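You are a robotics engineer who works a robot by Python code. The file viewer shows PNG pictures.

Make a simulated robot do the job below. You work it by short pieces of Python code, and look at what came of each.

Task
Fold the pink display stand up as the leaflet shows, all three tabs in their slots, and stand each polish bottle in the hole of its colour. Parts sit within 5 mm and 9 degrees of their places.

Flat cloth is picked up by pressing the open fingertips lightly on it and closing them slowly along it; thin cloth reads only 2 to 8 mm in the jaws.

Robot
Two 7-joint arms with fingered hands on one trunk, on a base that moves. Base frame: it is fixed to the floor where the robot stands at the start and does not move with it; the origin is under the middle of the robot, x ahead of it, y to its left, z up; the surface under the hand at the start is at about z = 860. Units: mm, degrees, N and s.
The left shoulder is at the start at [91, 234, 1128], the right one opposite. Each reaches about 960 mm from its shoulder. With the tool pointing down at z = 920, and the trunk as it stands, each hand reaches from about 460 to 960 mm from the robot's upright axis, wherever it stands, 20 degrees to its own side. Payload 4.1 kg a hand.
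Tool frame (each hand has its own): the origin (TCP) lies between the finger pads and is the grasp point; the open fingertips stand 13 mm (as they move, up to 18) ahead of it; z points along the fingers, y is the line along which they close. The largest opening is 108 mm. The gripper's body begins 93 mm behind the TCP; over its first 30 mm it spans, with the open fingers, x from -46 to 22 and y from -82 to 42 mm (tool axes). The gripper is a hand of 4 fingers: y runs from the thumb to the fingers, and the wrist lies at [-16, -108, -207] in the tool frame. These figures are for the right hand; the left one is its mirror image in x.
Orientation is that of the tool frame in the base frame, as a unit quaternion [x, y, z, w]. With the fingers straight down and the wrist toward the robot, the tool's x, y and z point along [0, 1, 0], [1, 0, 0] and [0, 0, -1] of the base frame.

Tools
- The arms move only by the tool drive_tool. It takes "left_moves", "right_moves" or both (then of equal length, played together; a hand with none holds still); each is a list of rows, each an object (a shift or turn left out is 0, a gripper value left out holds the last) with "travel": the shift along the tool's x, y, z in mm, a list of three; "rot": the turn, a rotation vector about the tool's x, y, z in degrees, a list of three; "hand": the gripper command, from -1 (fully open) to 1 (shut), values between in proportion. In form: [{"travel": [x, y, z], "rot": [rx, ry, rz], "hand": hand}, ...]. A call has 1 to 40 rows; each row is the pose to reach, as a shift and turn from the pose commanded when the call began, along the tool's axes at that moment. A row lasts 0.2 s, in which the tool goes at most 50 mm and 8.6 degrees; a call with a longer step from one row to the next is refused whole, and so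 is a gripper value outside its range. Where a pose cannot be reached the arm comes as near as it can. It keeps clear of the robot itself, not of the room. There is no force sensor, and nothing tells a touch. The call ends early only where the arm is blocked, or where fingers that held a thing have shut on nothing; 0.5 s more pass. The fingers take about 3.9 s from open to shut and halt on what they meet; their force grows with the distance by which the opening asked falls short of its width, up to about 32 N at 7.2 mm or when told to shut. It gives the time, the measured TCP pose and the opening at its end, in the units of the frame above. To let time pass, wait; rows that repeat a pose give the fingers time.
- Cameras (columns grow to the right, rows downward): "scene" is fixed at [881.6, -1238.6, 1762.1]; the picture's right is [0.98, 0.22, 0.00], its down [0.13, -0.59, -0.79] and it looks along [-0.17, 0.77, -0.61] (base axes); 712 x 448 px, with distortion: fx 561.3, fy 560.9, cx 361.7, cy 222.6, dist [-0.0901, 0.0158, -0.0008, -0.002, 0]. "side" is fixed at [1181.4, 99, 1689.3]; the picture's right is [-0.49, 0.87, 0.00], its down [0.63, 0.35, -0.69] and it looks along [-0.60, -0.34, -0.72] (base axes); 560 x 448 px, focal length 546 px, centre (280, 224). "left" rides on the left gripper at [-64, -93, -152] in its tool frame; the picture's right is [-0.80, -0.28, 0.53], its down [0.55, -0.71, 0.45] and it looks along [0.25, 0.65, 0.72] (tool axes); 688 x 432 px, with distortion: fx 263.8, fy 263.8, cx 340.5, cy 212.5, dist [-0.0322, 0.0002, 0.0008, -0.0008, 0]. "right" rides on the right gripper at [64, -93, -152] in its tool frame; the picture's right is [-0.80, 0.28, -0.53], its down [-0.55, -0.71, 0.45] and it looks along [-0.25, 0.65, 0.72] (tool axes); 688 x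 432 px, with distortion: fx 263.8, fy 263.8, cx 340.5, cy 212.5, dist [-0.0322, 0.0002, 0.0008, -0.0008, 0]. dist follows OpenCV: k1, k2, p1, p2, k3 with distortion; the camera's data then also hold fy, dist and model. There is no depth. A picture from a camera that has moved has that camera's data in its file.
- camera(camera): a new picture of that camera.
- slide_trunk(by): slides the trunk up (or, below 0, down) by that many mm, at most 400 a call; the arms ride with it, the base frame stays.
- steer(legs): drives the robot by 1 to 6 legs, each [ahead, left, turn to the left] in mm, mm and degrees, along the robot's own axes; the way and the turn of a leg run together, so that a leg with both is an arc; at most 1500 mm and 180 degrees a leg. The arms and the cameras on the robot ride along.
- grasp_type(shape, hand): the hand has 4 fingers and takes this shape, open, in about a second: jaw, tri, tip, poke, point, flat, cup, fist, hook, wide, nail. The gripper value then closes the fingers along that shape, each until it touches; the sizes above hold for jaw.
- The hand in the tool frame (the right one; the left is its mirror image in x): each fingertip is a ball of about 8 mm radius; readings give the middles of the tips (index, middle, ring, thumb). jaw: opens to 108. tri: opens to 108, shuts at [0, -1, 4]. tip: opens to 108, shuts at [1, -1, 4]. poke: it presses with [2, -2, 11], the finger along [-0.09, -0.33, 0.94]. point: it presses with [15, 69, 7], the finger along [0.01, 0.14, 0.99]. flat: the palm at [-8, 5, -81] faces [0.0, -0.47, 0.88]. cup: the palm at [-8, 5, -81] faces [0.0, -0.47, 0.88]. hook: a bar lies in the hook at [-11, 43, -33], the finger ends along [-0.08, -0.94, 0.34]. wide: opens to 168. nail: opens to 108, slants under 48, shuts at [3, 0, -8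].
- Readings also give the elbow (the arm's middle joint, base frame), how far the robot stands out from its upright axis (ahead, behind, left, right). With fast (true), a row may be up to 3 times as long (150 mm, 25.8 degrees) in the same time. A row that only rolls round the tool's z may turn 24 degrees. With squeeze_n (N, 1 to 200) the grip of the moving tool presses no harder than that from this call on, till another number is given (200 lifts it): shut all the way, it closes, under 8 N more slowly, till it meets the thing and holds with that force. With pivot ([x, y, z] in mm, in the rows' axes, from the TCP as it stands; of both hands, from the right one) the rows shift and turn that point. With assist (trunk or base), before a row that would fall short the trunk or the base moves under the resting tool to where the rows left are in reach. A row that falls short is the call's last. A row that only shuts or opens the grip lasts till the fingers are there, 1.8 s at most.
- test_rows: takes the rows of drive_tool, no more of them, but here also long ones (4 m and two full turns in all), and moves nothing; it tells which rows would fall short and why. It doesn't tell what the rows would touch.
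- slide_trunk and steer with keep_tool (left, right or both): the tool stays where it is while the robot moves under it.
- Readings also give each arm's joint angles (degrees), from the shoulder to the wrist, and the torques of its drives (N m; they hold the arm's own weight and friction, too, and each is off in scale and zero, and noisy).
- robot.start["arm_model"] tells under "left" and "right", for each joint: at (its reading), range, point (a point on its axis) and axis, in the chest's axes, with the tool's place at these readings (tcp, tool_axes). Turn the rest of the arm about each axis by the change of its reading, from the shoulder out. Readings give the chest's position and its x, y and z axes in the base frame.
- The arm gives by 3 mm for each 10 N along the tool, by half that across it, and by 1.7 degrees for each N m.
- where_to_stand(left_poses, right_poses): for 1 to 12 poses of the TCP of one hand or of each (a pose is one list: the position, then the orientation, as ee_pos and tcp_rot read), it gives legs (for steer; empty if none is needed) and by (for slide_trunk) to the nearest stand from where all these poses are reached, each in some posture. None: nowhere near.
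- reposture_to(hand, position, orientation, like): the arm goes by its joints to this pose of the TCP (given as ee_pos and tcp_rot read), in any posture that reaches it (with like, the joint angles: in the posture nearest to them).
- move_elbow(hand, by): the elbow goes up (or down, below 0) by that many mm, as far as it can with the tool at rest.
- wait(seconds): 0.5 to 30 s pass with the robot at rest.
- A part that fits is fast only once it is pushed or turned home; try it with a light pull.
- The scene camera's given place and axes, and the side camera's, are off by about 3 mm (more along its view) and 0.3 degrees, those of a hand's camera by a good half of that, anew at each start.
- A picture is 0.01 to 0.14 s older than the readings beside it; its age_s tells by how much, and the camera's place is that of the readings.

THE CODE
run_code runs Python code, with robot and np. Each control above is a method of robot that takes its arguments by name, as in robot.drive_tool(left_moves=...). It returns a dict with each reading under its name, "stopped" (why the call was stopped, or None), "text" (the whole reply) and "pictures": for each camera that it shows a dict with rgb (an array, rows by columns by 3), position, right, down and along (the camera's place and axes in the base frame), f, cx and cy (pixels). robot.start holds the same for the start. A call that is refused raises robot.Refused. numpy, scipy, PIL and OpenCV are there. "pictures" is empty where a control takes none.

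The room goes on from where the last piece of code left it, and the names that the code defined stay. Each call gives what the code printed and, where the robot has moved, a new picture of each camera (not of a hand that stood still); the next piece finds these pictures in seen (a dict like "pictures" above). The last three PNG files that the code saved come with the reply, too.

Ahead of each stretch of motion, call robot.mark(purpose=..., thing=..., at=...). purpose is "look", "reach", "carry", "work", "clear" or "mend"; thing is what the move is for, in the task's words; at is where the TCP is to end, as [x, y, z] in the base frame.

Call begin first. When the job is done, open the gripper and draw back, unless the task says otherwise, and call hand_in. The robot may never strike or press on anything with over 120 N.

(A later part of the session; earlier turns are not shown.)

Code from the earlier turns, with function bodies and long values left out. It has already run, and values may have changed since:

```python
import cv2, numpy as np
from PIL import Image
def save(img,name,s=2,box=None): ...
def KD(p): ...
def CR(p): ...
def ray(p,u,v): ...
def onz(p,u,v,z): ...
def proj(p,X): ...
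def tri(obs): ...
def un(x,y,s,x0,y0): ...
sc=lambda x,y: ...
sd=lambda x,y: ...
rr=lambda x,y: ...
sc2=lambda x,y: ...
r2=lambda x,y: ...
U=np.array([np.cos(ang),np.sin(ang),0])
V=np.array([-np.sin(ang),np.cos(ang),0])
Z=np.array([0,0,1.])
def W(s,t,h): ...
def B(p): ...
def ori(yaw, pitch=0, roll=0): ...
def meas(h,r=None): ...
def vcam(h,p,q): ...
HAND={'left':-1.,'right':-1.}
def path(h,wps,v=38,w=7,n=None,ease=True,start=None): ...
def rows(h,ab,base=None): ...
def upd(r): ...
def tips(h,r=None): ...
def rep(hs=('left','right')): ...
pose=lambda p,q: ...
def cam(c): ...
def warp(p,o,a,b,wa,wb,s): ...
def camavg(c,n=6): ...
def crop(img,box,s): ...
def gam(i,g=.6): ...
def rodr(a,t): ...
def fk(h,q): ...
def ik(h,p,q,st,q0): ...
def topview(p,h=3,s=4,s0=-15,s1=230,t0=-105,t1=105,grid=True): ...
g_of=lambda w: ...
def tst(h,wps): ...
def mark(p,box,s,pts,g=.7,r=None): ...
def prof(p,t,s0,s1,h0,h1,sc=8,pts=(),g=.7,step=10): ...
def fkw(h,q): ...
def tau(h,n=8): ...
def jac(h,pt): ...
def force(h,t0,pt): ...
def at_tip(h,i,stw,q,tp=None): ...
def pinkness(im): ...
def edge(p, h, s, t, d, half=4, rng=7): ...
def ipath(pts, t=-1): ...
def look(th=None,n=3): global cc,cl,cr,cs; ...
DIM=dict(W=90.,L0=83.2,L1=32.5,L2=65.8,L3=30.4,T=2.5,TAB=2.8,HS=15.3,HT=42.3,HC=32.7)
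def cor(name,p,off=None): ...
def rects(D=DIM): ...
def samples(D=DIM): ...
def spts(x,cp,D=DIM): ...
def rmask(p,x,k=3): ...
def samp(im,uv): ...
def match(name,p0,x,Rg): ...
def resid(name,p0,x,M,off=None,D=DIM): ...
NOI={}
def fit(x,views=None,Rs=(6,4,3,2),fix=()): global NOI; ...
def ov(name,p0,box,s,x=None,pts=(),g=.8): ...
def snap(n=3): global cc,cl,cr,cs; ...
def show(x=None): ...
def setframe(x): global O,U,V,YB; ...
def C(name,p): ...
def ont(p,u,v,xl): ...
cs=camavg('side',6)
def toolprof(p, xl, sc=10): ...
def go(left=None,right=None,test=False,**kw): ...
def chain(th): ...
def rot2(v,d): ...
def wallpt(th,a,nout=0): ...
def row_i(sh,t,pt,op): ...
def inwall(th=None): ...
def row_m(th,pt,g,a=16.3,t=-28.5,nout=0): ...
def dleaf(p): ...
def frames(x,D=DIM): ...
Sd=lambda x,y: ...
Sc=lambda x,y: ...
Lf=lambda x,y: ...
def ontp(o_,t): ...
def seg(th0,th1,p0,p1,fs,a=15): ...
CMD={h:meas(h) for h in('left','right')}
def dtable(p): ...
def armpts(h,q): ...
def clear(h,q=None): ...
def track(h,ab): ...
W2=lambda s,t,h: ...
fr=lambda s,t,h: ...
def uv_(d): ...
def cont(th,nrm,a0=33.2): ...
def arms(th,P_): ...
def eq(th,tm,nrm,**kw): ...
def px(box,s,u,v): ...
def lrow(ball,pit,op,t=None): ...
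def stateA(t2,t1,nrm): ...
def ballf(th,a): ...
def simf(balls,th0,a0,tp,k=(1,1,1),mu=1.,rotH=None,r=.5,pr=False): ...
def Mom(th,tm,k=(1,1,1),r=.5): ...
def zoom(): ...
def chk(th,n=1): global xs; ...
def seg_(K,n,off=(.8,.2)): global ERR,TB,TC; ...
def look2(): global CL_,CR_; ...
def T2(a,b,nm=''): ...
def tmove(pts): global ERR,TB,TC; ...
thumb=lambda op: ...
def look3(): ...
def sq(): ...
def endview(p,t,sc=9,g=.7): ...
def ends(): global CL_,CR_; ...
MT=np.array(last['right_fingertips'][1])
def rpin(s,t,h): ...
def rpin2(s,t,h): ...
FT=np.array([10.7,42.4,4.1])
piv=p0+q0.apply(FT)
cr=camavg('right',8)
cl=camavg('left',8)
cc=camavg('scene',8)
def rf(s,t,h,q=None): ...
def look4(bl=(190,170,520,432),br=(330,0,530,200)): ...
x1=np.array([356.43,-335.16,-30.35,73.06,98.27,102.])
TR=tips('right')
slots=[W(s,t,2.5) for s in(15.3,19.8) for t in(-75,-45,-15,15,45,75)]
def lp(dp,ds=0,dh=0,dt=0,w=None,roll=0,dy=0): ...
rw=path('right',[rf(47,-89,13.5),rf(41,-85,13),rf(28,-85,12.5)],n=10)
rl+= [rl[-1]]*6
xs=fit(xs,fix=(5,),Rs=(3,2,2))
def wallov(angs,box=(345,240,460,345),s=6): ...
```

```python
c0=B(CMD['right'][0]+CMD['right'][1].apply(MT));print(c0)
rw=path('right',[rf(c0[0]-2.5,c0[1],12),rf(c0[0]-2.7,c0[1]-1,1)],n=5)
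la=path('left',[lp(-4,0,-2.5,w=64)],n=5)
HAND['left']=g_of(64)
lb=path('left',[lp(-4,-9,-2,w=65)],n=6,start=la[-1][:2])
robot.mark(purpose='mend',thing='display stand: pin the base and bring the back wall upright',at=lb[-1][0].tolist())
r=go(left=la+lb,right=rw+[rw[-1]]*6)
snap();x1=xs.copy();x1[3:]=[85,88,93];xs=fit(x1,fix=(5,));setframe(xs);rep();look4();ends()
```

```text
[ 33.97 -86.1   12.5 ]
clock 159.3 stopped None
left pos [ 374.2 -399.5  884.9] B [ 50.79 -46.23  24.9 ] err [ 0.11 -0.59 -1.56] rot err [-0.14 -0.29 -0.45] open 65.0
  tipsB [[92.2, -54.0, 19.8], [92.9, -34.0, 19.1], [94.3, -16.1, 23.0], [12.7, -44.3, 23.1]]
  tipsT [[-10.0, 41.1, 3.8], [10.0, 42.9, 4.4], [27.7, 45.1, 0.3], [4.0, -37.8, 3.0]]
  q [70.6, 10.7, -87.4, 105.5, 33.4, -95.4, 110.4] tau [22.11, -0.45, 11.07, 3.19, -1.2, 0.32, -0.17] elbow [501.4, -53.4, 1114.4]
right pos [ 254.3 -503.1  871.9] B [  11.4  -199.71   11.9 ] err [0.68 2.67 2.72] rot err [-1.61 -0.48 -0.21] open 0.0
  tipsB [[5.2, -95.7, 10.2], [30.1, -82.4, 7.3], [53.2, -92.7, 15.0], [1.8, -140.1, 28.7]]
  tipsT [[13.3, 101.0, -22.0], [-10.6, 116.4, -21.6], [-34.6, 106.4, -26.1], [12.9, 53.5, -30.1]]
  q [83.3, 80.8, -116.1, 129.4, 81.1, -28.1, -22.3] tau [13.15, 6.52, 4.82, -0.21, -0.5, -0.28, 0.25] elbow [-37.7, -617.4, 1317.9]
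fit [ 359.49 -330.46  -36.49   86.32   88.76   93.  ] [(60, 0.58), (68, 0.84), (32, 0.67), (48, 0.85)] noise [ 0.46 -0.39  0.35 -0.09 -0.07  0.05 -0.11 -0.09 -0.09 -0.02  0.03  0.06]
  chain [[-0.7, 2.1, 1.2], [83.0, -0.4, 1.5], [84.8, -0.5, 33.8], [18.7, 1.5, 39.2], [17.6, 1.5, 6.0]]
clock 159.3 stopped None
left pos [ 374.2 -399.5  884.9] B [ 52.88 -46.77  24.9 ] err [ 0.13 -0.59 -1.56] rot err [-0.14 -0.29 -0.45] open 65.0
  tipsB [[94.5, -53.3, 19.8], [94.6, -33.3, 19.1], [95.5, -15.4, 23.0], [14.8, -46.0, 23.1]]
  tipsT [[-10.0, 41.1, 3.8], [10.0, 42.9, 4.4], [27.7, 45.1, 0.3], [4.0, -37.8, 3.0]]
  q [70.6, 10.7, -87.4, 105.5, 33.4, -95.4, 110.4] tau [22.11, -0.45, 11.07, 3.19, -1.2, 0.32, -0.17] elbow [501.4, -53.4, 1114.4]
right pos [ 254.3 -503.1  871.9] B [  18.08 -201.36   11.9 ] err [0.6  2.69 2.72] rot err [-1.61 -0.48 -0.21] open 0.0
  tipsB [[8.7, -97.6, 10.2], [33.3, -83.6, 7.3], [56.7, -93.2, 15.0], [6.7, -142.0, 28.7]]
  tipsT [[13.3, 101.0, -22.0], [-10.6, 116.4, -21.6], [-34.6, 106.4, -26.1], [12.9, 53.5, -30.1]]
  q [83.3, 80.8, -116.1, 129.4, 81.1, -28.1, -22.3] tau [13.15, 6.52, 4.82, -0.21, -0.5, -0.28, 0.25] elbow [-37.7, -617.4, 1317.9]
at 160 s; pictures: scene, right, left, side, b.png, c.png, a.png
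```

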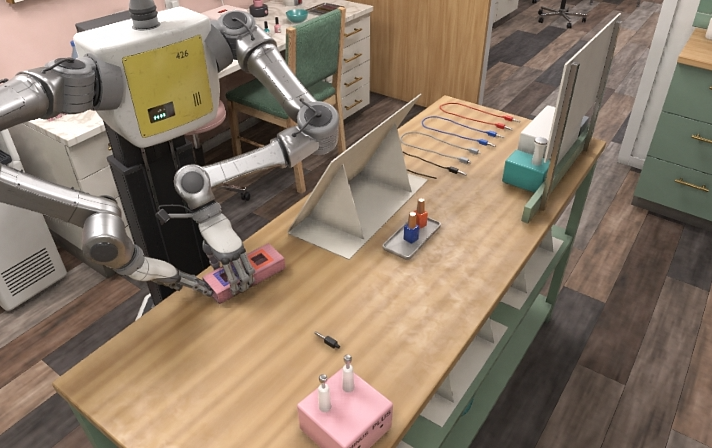

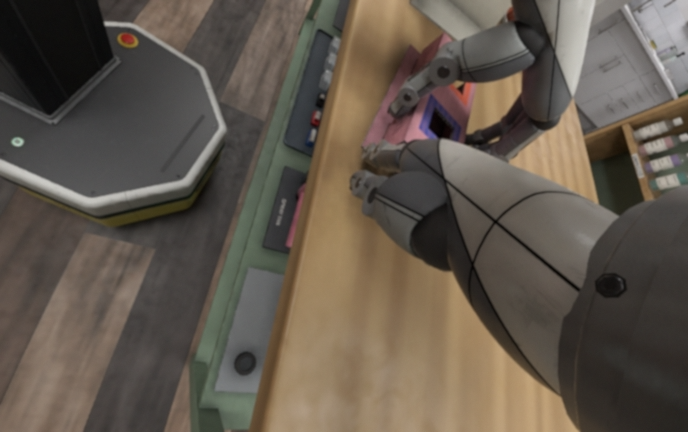

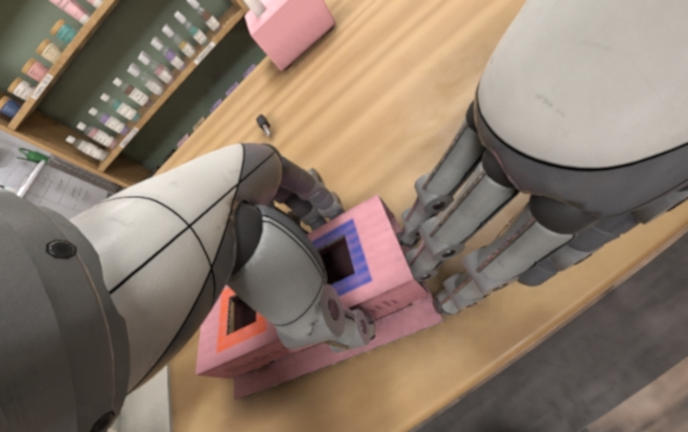

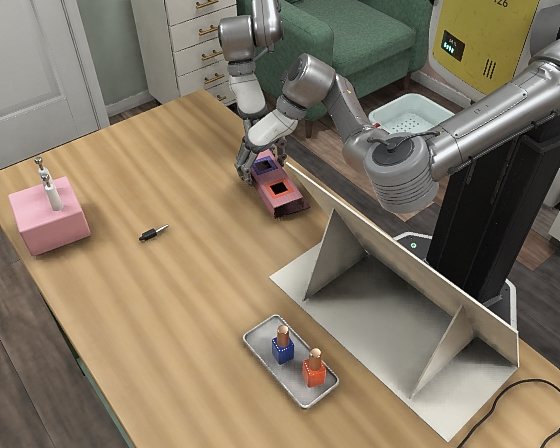

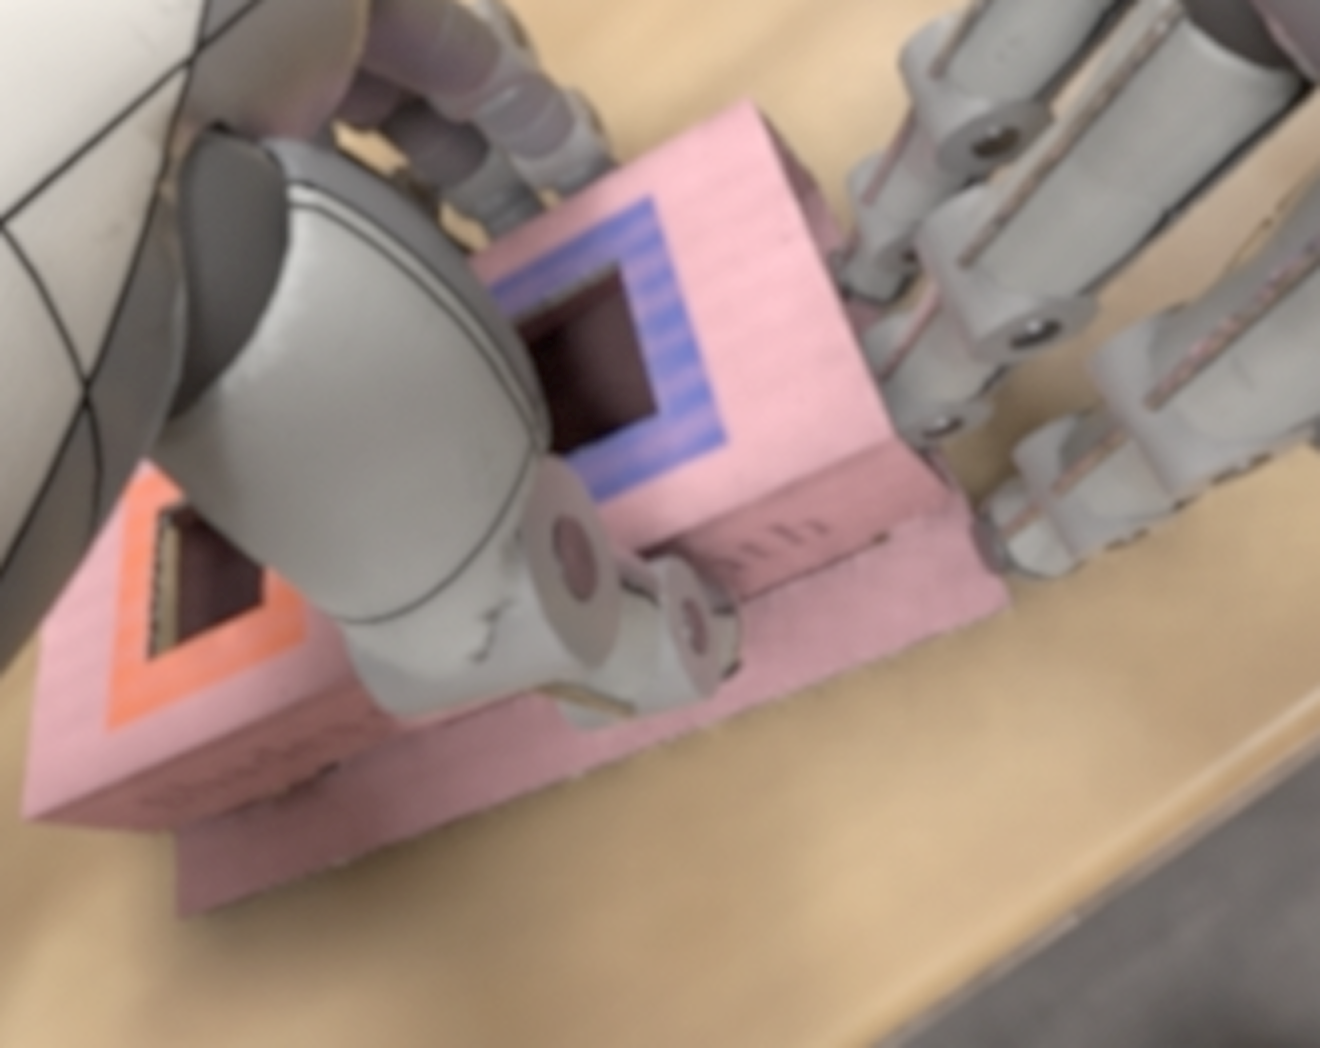

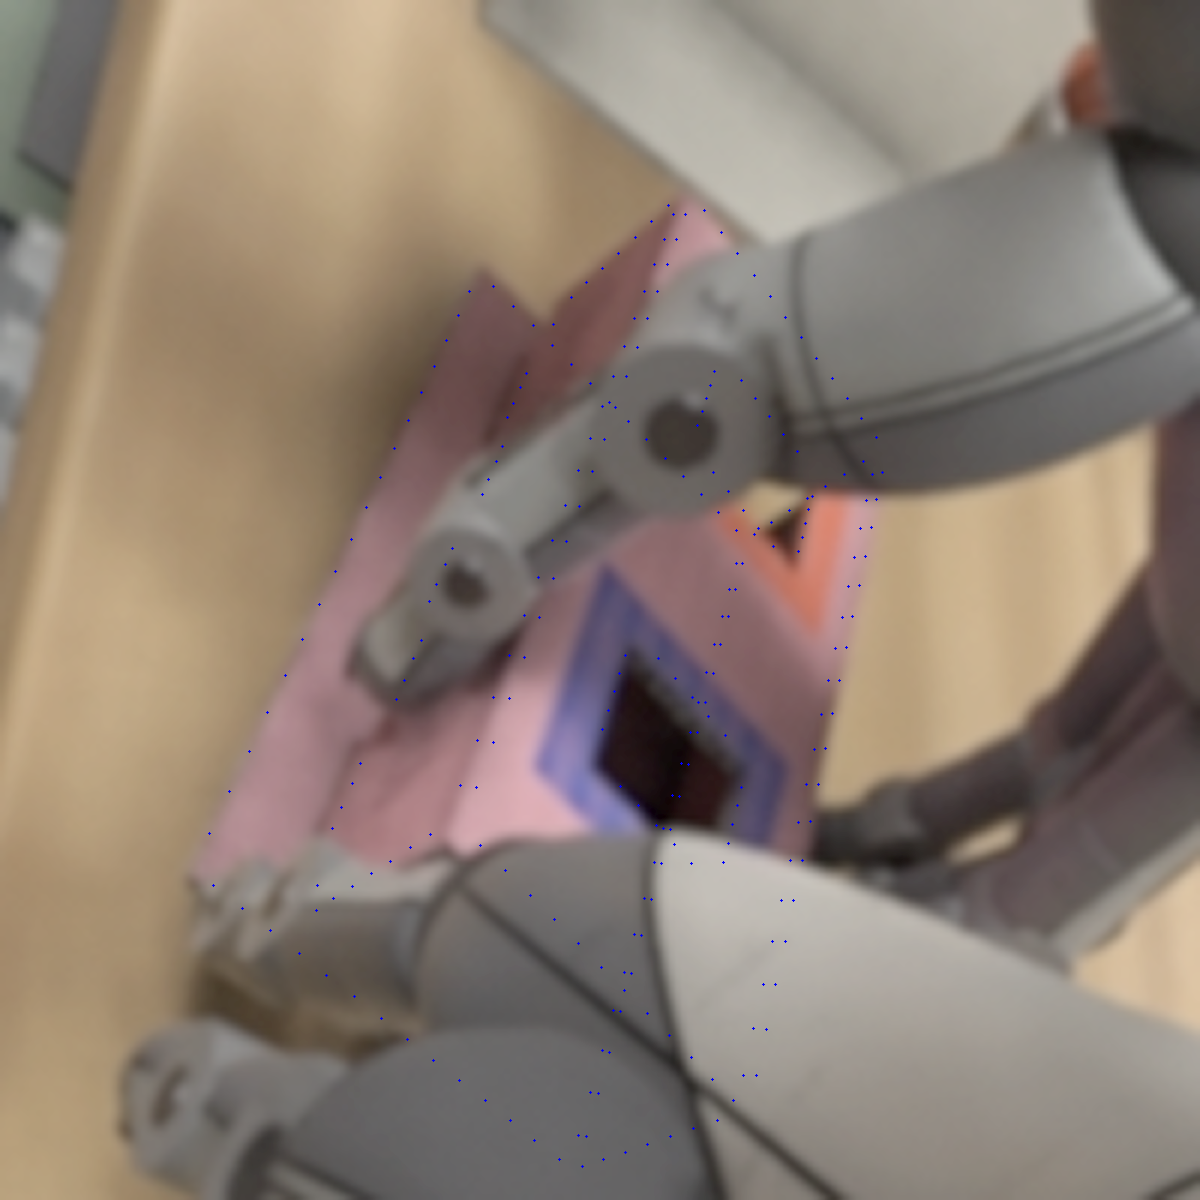

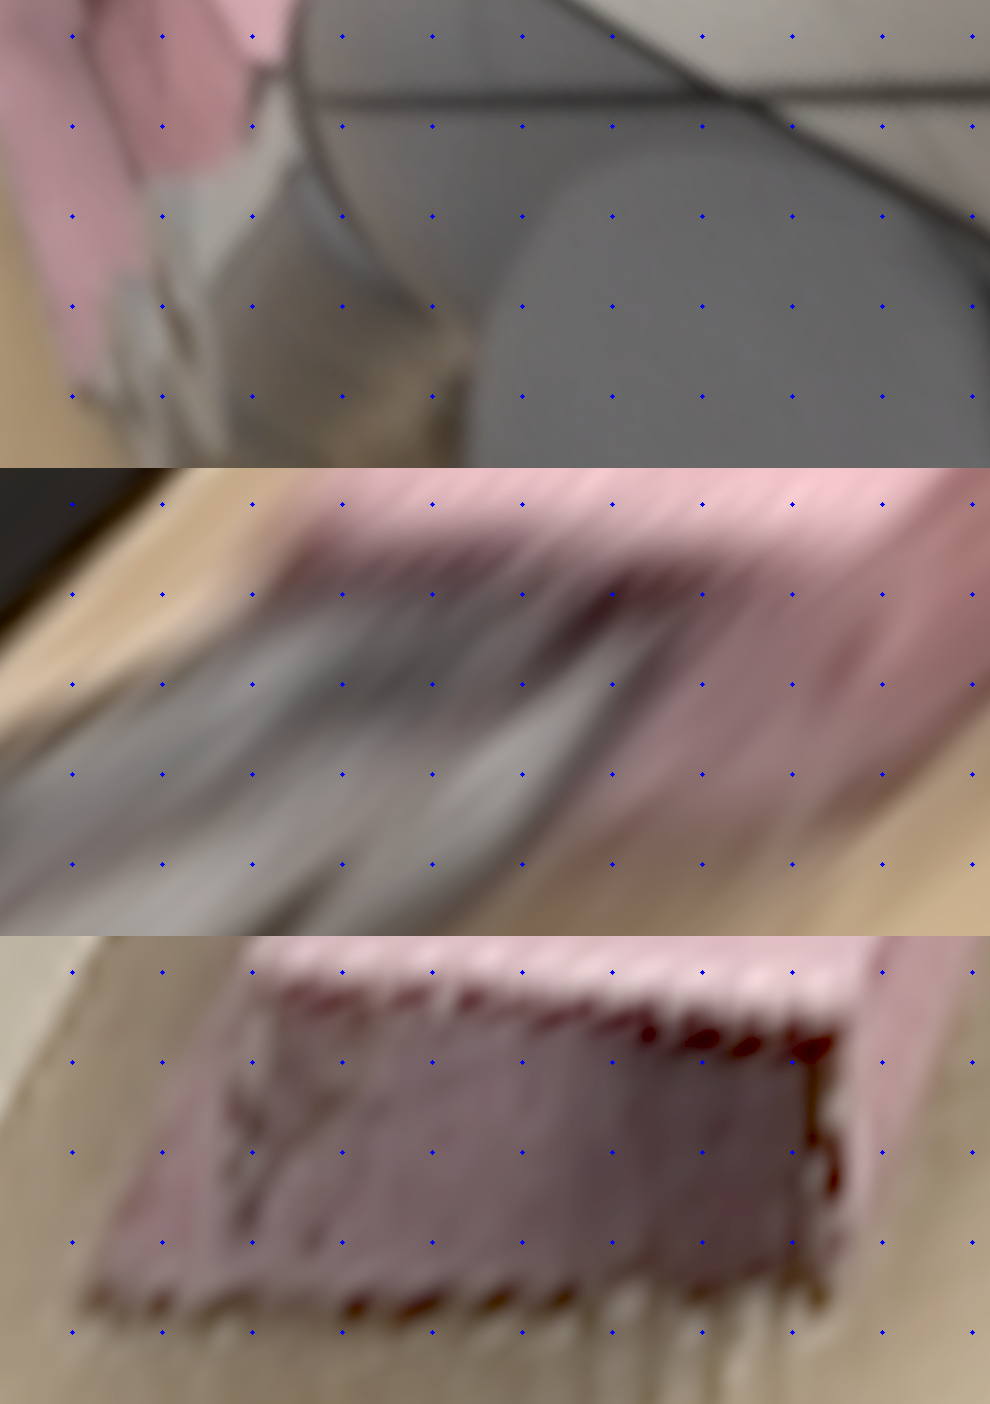

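```python
lb=path('left',[lp(-1,-9.5,-3.5)],n=5)
robot.mark(purpose='work',thing='front wall of the display stand: tabs down into their slots',at=lb[-1][0].tolist())
r=go(left=lb)
snap();x1=xs.copy();x1[3:]=[88,91,90];xs=fit(x1,fix=(5,));setframe(xs);rep();look4();ends()
```

```text
clock 161.1 stopped None
left pos [ 373.  -398.7  883.3] B [ 51.44 -46.84  23.3 ] err [-0.57 -0.91  0.56] rot err [ 0.23 -0.03 -0.46] open 65.7
  tipsB [[91.4, -52.5, 19.1], [93.4, -33.3, 19.5], [92.5, -15.1, 24.2], [11.7, -46.3, 19.6]]
  tipsT [[-9.0, 39.3, 4.7], [10.0, 42.9, 4.4], [28.2, 43.6, -0.3], [3.9, -39.6, 3.2]]
  q [70.4, 10.3, -89.0, 105.8, 30.6, -96.4, 111.7] tau [21.08, -0.84, 10.13, 2.91, -1.1, 1.01, -0.23] elbow [500.2, -54.8, 1108.8]
fit [ 359.71 -331.01  -36.17   90.77   87.31   90.  ] [(60, 0.46), (71, 0.56), (35, 1.0), (49, 0.85)] noise [ 0.07 -0.75 -0.62 -0.05  0.05 -0.08 -0.16 -0.44 -0.07 -0.16  0.05  0.08]
  chain [[0.5, -0.3, 1.2], [84.2, 0.1, 1.6], [83.5, 0.1, 33.8], [17.2, -0.2, 35.8], [16.1, -0.2, 2.6]]
clock 161.1 stopped None
left pos [ 373.  -398.7  883.3] B [ 50.68 -46.8   23.3 ] err [-0.58 -0.9   0.56] rot err [ 0.23 -0.03 -0.46] open 65.7
  tipsB [[90.6, -52.7, 19.1], [92.7, -33.5, 19.5], [91.9, -15.3, 24.2], [10.9, -46.0, 19.6]]
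  tipsT [[-9.0, 39.3, 4.7], [10.0, 42.9, 4.4], [28.2, 43.6, -0.3], [3.9, -39.6, 3.2]]
  q [70.4, 10.3, -89.0, 105.8, 30.6, -96.4, 111.7] tau [21.08, -0.84, 10.13, 2.91, -1.1, 1.01, -0.23] elbow [500.2, -54.8, 1108.8]
right pos [ 253.9 -503.4  871.9] B [  16.32 -201.61   11.9 ] err [0.47 2.2  2.72] rot err [-1.57 -0.38 -0.33] open 0.0
  tipsB [[7.4, -97.8, 10.1], [33.4, -85.0, 9.3], [55.4, -93.6, 14.8], [5.2, -142.2, 28.7]]
  tipsT [[13.3, 101.0, -22.0], [-12.1, 114.9, -23.3], [-34.6, 106.4, -26.1], [12.9, 53.5, -30.1]]
  q [83.2, 80.8, -116.2, 129.3, 81.3, -28.2, -22.6] tau [14.38, 5.55, 6.4, 0.66, -0.66, 0.67, 0.38] elbow [-33.2, -619.5, 1318.5]
at 161 s; pictures: scene, side, b.png, c.png, a.png
```

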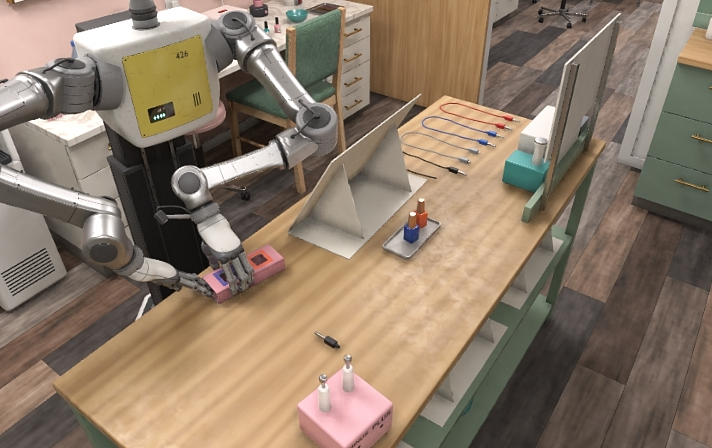

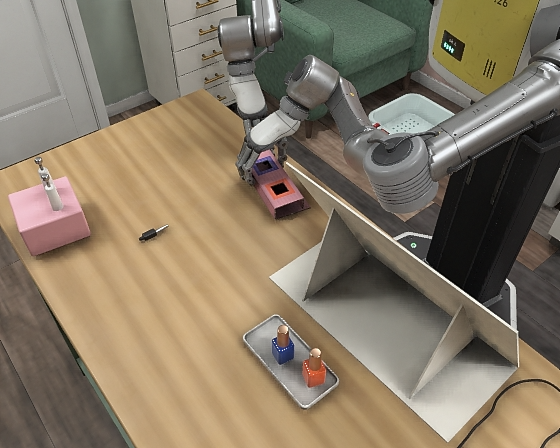

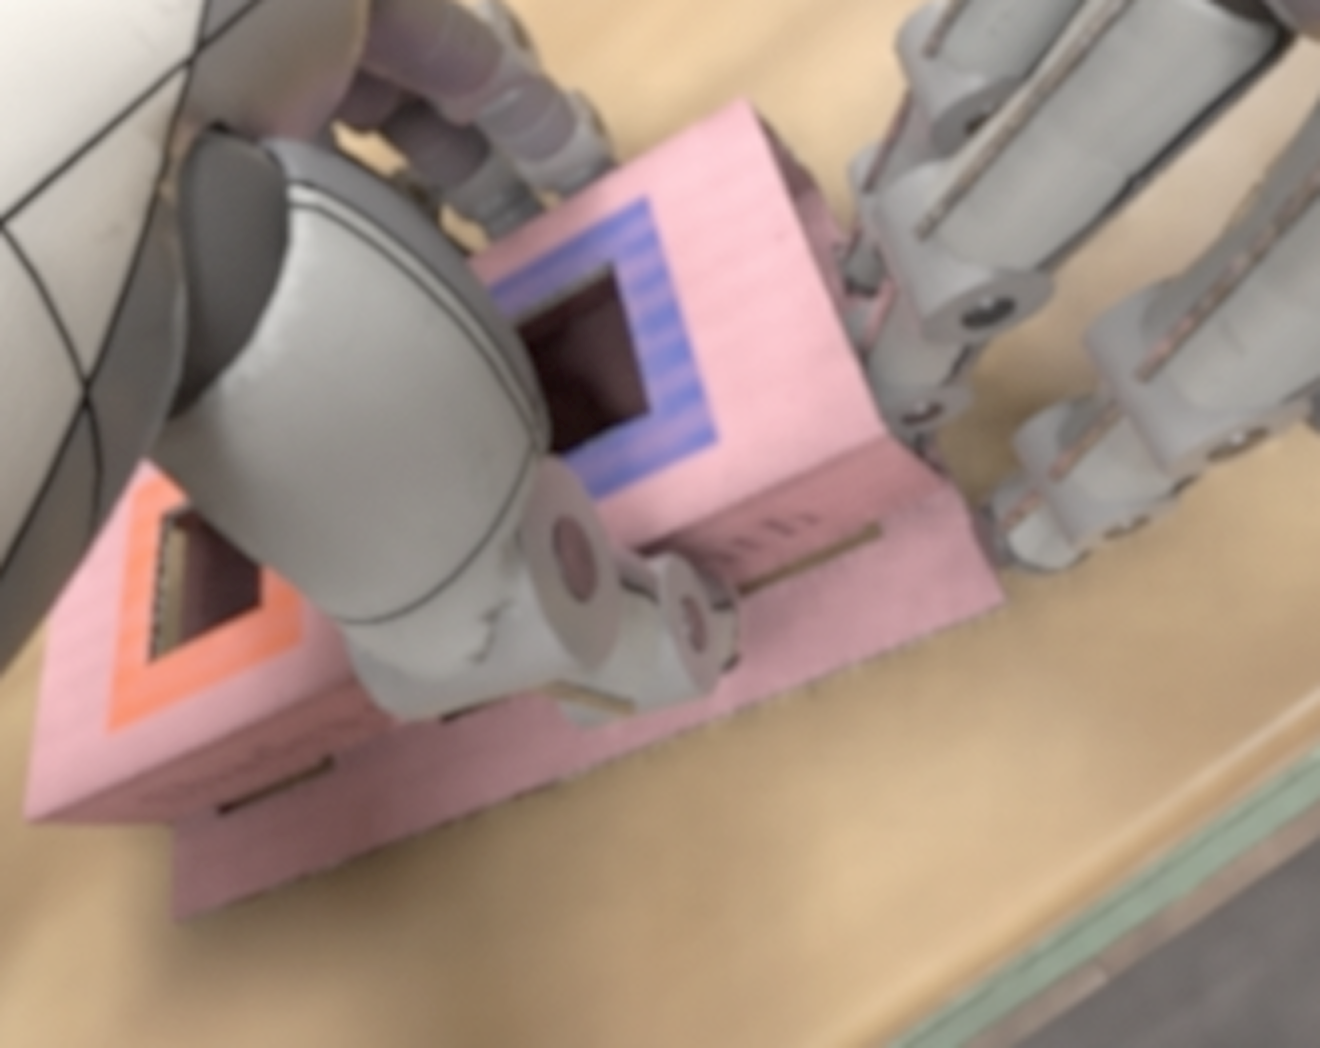

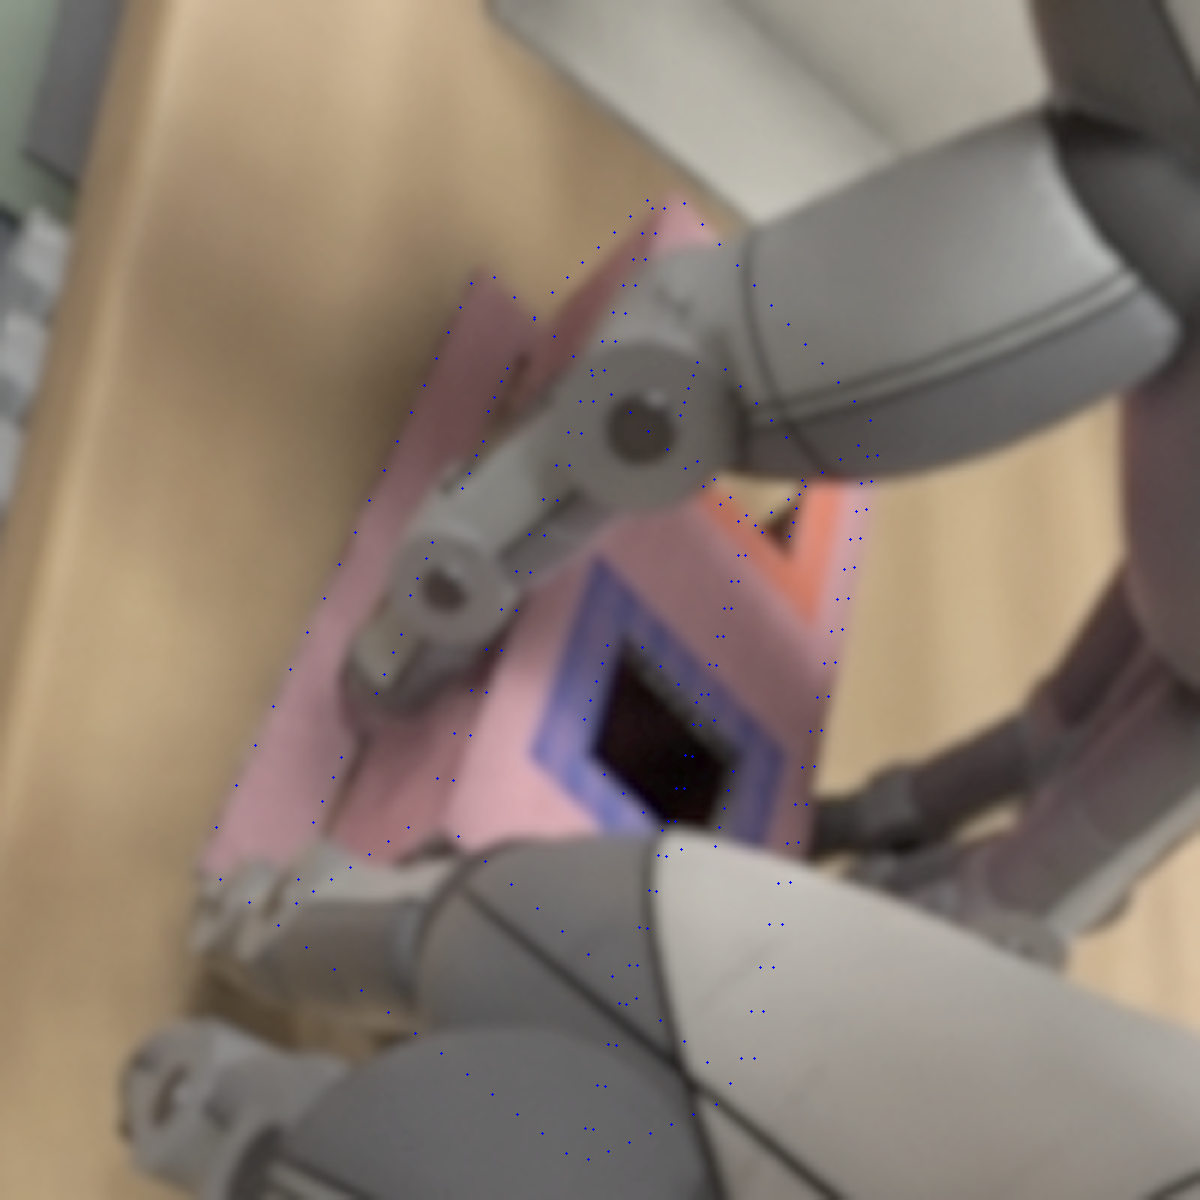

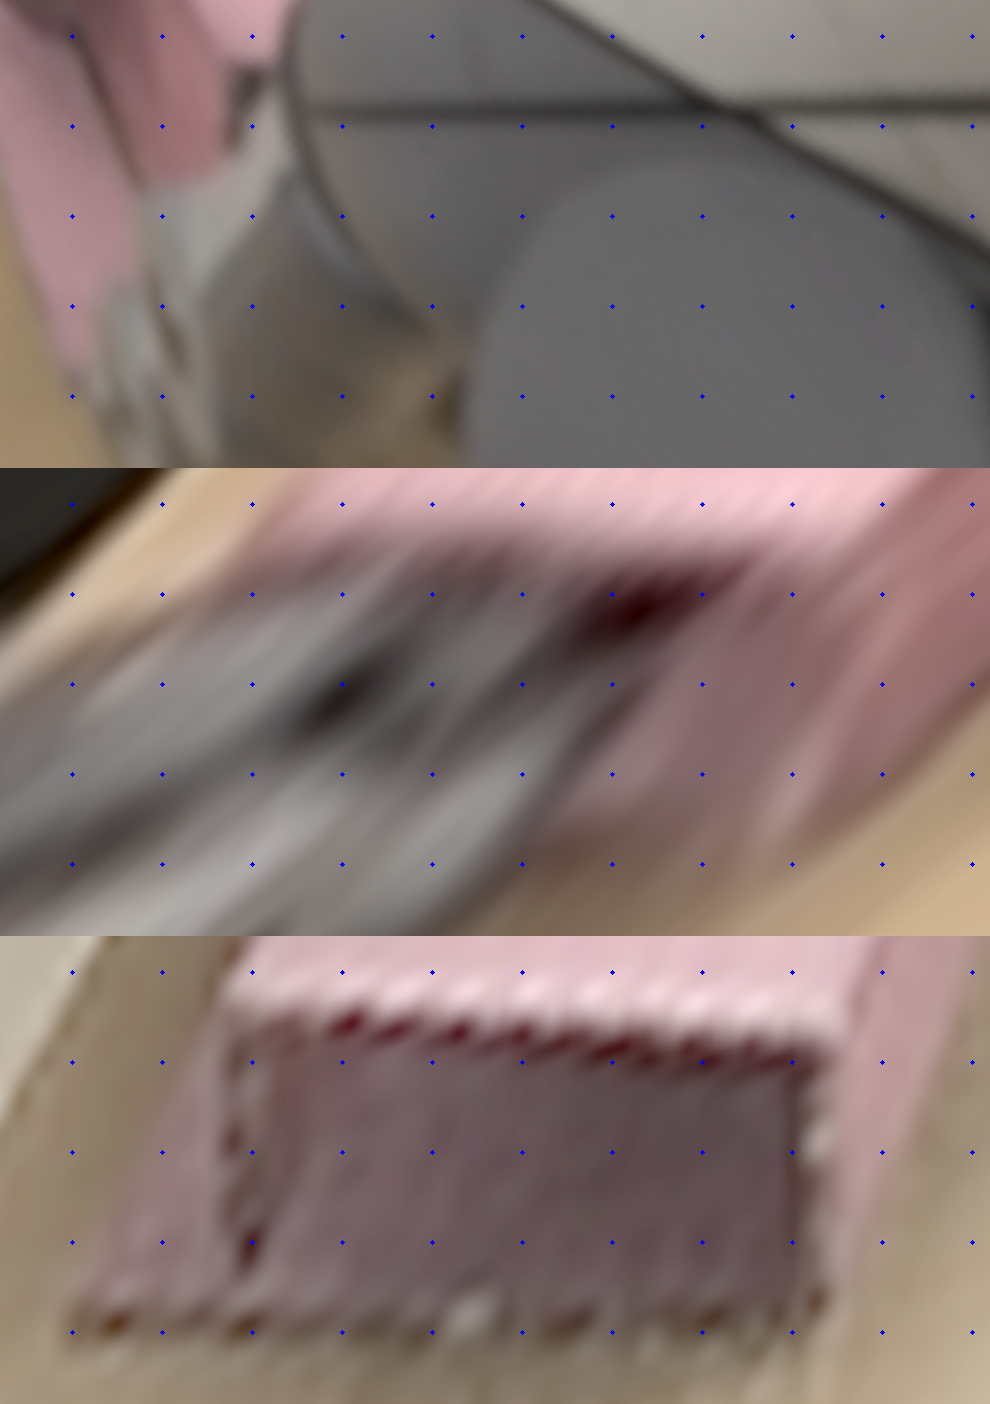

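```python
def slotview():
    CL_=cor('left',C('left',cl),NOI['left'])
    im=warp(CL_,W(36,95,2.5),-V,-U,190,42,8)
    a=gam(im,.8).copy()
    for s in (0,15,20):
        for t in range(-90,91,15): cv2.circle(a,(int((95-t)*8),int((36-s)*8)),2,(0,0,255),-1)
    Image.fromarray(a).save('b.png')
    f=im.astype(float);c=f[...,2]-f[...,1]
    for t0,t1 in((-72,-54),(50,70)):
        pr=c[:,int((95-t1)*8):int((95-t0)*8)].mean(1);g=f[:,int((95-t1)*8):int((95-t0)*8),0].mean(1)
        print([(round(36-i/8,1),int(pr[i]),int(g[i])) for i in range(int((36-23)*8),int((36-12)*8),4)])
slotview()
```

```text
[(23.0, 3, 132), (22.5, 2, 135), (22.0, 2, 137), (21.5, 2, 137), (21.0, 2, 136), (20.5, 2, 134), (20.0, 1, 130), (19.5, -1, 123), (19.0, -4, 112), (18.5, -8, 98), (18.0, -11, 88), (17.5, -11, 85), (17.0, -9, 94), (16.5, -4, 111), (16.0, 0, 127), (15.5, 2, 136), (15.0, 4, 140), (14.5, 5, 142), (14.0, 5, 143), (13.5, 5, 144), (13.0, 5, 146), (12.5, 5, 148)]
[(23.0, -2, 87), (22.5, -2, 89), (22.0, -2, 89), (21.5, -2, 89), (21.0, -2, 88), (20.5, -3, 86), (20.0, -3, 81), (19.5, -4, 73), (19.0, -4, 62), (18.5, -5, 51), (18.0, -6, 45), (17.5, -5, 47), (17.0, -4, 54), (16.5, -3, 63), (16.0, -2, 71), (15.5, -1, 75), (15.0, 0, 78), (14.5, 0, 80), (14.0, 0, 81), (13.5, 0, 83), (13.0, 0, 84), (12.5, 0, 85)]
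at 161 s; pictures: b.png
```

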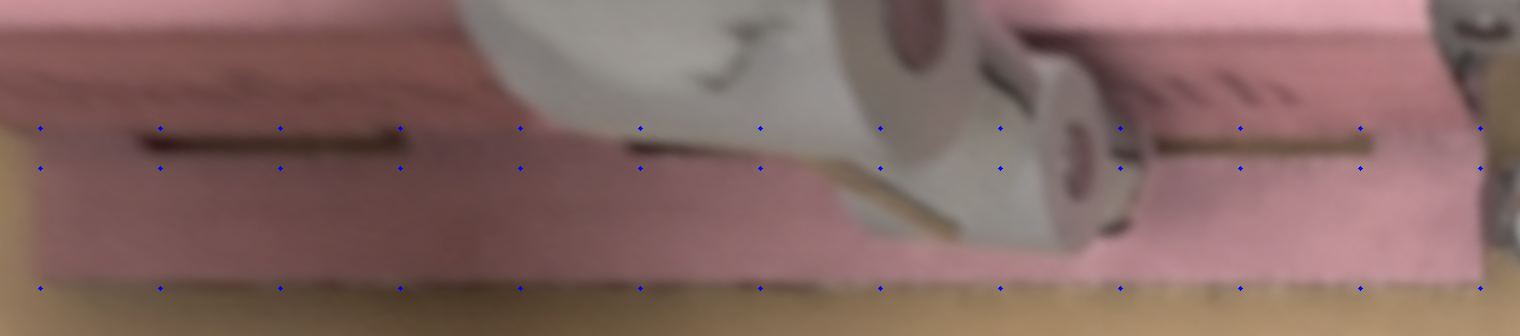

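```python
lb=path('left',[lp(-2,-10.7,-3.5),lp(-2,-10.9,-8)],n=7)
robot.mark(purpose='work',thing='front wall of the display stand: press the tabs into their slots',at=lb[-1][0].tolist())
r=go(left=lb)
snap();x1=xs.copy();x1[3:]=[91,89,91];xs=fit(x1,fix=(5,));setframe(xs);rep();look4();ends();slotview()
```

```text
clock 163.1 stopped None
left pos [ 373.5 -398.6  881.5] B [ 51.02 -46.43  21.5 ] err [ 1.1  -0.48  2.52] rot err [-0.36 -0.07 -0.2 ] open 65.6
  tipsB [[92.4, -52.0, 17.8], [93.4, -34.2, 18.0], [92.4, -15.1, 22.0], [11.3, -45.5, 18.0]]
  tipsT [[-8.6, 40.8, 4.0], [9.1, 43.1, 3.8], [28.2, 43.6, -0.3], [3.9, -39.6, 3.2]]
  q [70.2, 10.3, -89.0, 105.6, 30.6, -95.9, 111.3] tau [19.16, -0.09, 7.39, 4.13, -0.35, 0.92, -0.11] elbow [499.2, -58.4, 1108.8]
fit [ 359.56 -330.88  -36.1    91.5    87.07   91.  ] [(60, 0.47), (69, 0.65), (36, 0.99), (44, 0.79)] noise [ 0.03 -0.28 -0.58 -0.    0.06 -0.05 -0.04 -0.29 -0.07 -0.08  0.02  0.06]
  chain [[-0.2, 0.0, 1.2], [83.5, 0.1, 1.6], [82.4, 0.1, 33.8], [16.1, 0.0, 35.2], [15.8, 0.0, 2.0]]
clock 163.1 stopped None
left pos [ 373.5 -398.6  881.5] B [ 51.16 -46.5   21.5 ] err [ 1.1  -0.48  2.52] rot err [-0.36 -0.07 -0.2 ] open 65.6
  tipsB [[92.5, -52.1, 17.8], [93.5, -34.3, 18.0], [92.6, -15.2, 22.0], [11.4, -45.5, 18.0]]
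  tipsT [[-8.6, 40.8, 4.0], [9.1, 43.1, 3.8], [28.2, 43.6, -0.3], [3.9, -39.6, 3.2]]
  q [70.2, 10.3, -89.0, 105.6, 30.6, -95.9, 111.3] tau [19.16, -0.09, 7.39, 4.13, -0.35, 0.92, -0.11] elbow [499.2, -58.4, 1108.8]
right pos [ 253.3 -502.3  872.8] B [  15.13 -201.11   12.8 ] err [-0.66  2.74  3.62] rot err [-1.9  -0.6  -0.08] open 0.0
  tipsB [[6.7, -97.2, 11.6], [33.4, -84.9, 7.7], [54.6, -93.3, 16.5], [4.2, -141.8, 29.9]]
  tipsT [[13.3, 101.0, -22.0], [-12.6, 115.3, -20.0], [-34.6, 106.4, -26.1], [12.9, 53.5, -30.1]]
  q [83.2, 81.0, -116.1, 129.4, 81.4, -27.8, -22.7] tau [12.75, 5.55, 4.84, 0.66, -0.39, 0.19, 0.24] elbow [-35.8, -619.9, 1322.6]
[(23.0, 2, 119), (22.5, 2, 121), (22.0, 2, 123), (21.5, 2, 124), (21.0, 2, 123), (20.5, 2, 121), (20.0, 1, 119), (19.5, 0, 115), (19.0, -4, 107), (18.5, -8, 97), (18.0, -12, 88), (17.5, -14, 83), (17.0, -13, 84), (16.5, -10, 92), (16.0, -5, 106), (15.5, -1, 120), (15.0, 2, 128), (14.5, 3, 132), (14.0, 4, 133), (13.5, 5, 135), (13.0, 4, 136), (12.5, 4, 138)]
[(23.0, -2, 80), (22.5, -2, 82), (22.0, -2, 83), (21.5, -2, 83), (21.0, -2, 83), (20.5, -2, 81), (20.0, -2, 78), (19.5, -3, 71), (19.0, -4, 60), (18.5, -4, 48), (18.0, -5, 38), (17.5, -5, 35), (17.0, -5, 38), (16.5, -4, 46), (16.0, -3, 56), (15.5, -2, 64), (15.0, -1, 69), (14.5, -1, 72), (14.0, 0, 73), (13.5, -1, 75), (13.0, -1, 76), (12.5, 0, 77)]
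at 163 s; pictures: scene, side, c.png, a.png, b.png
```

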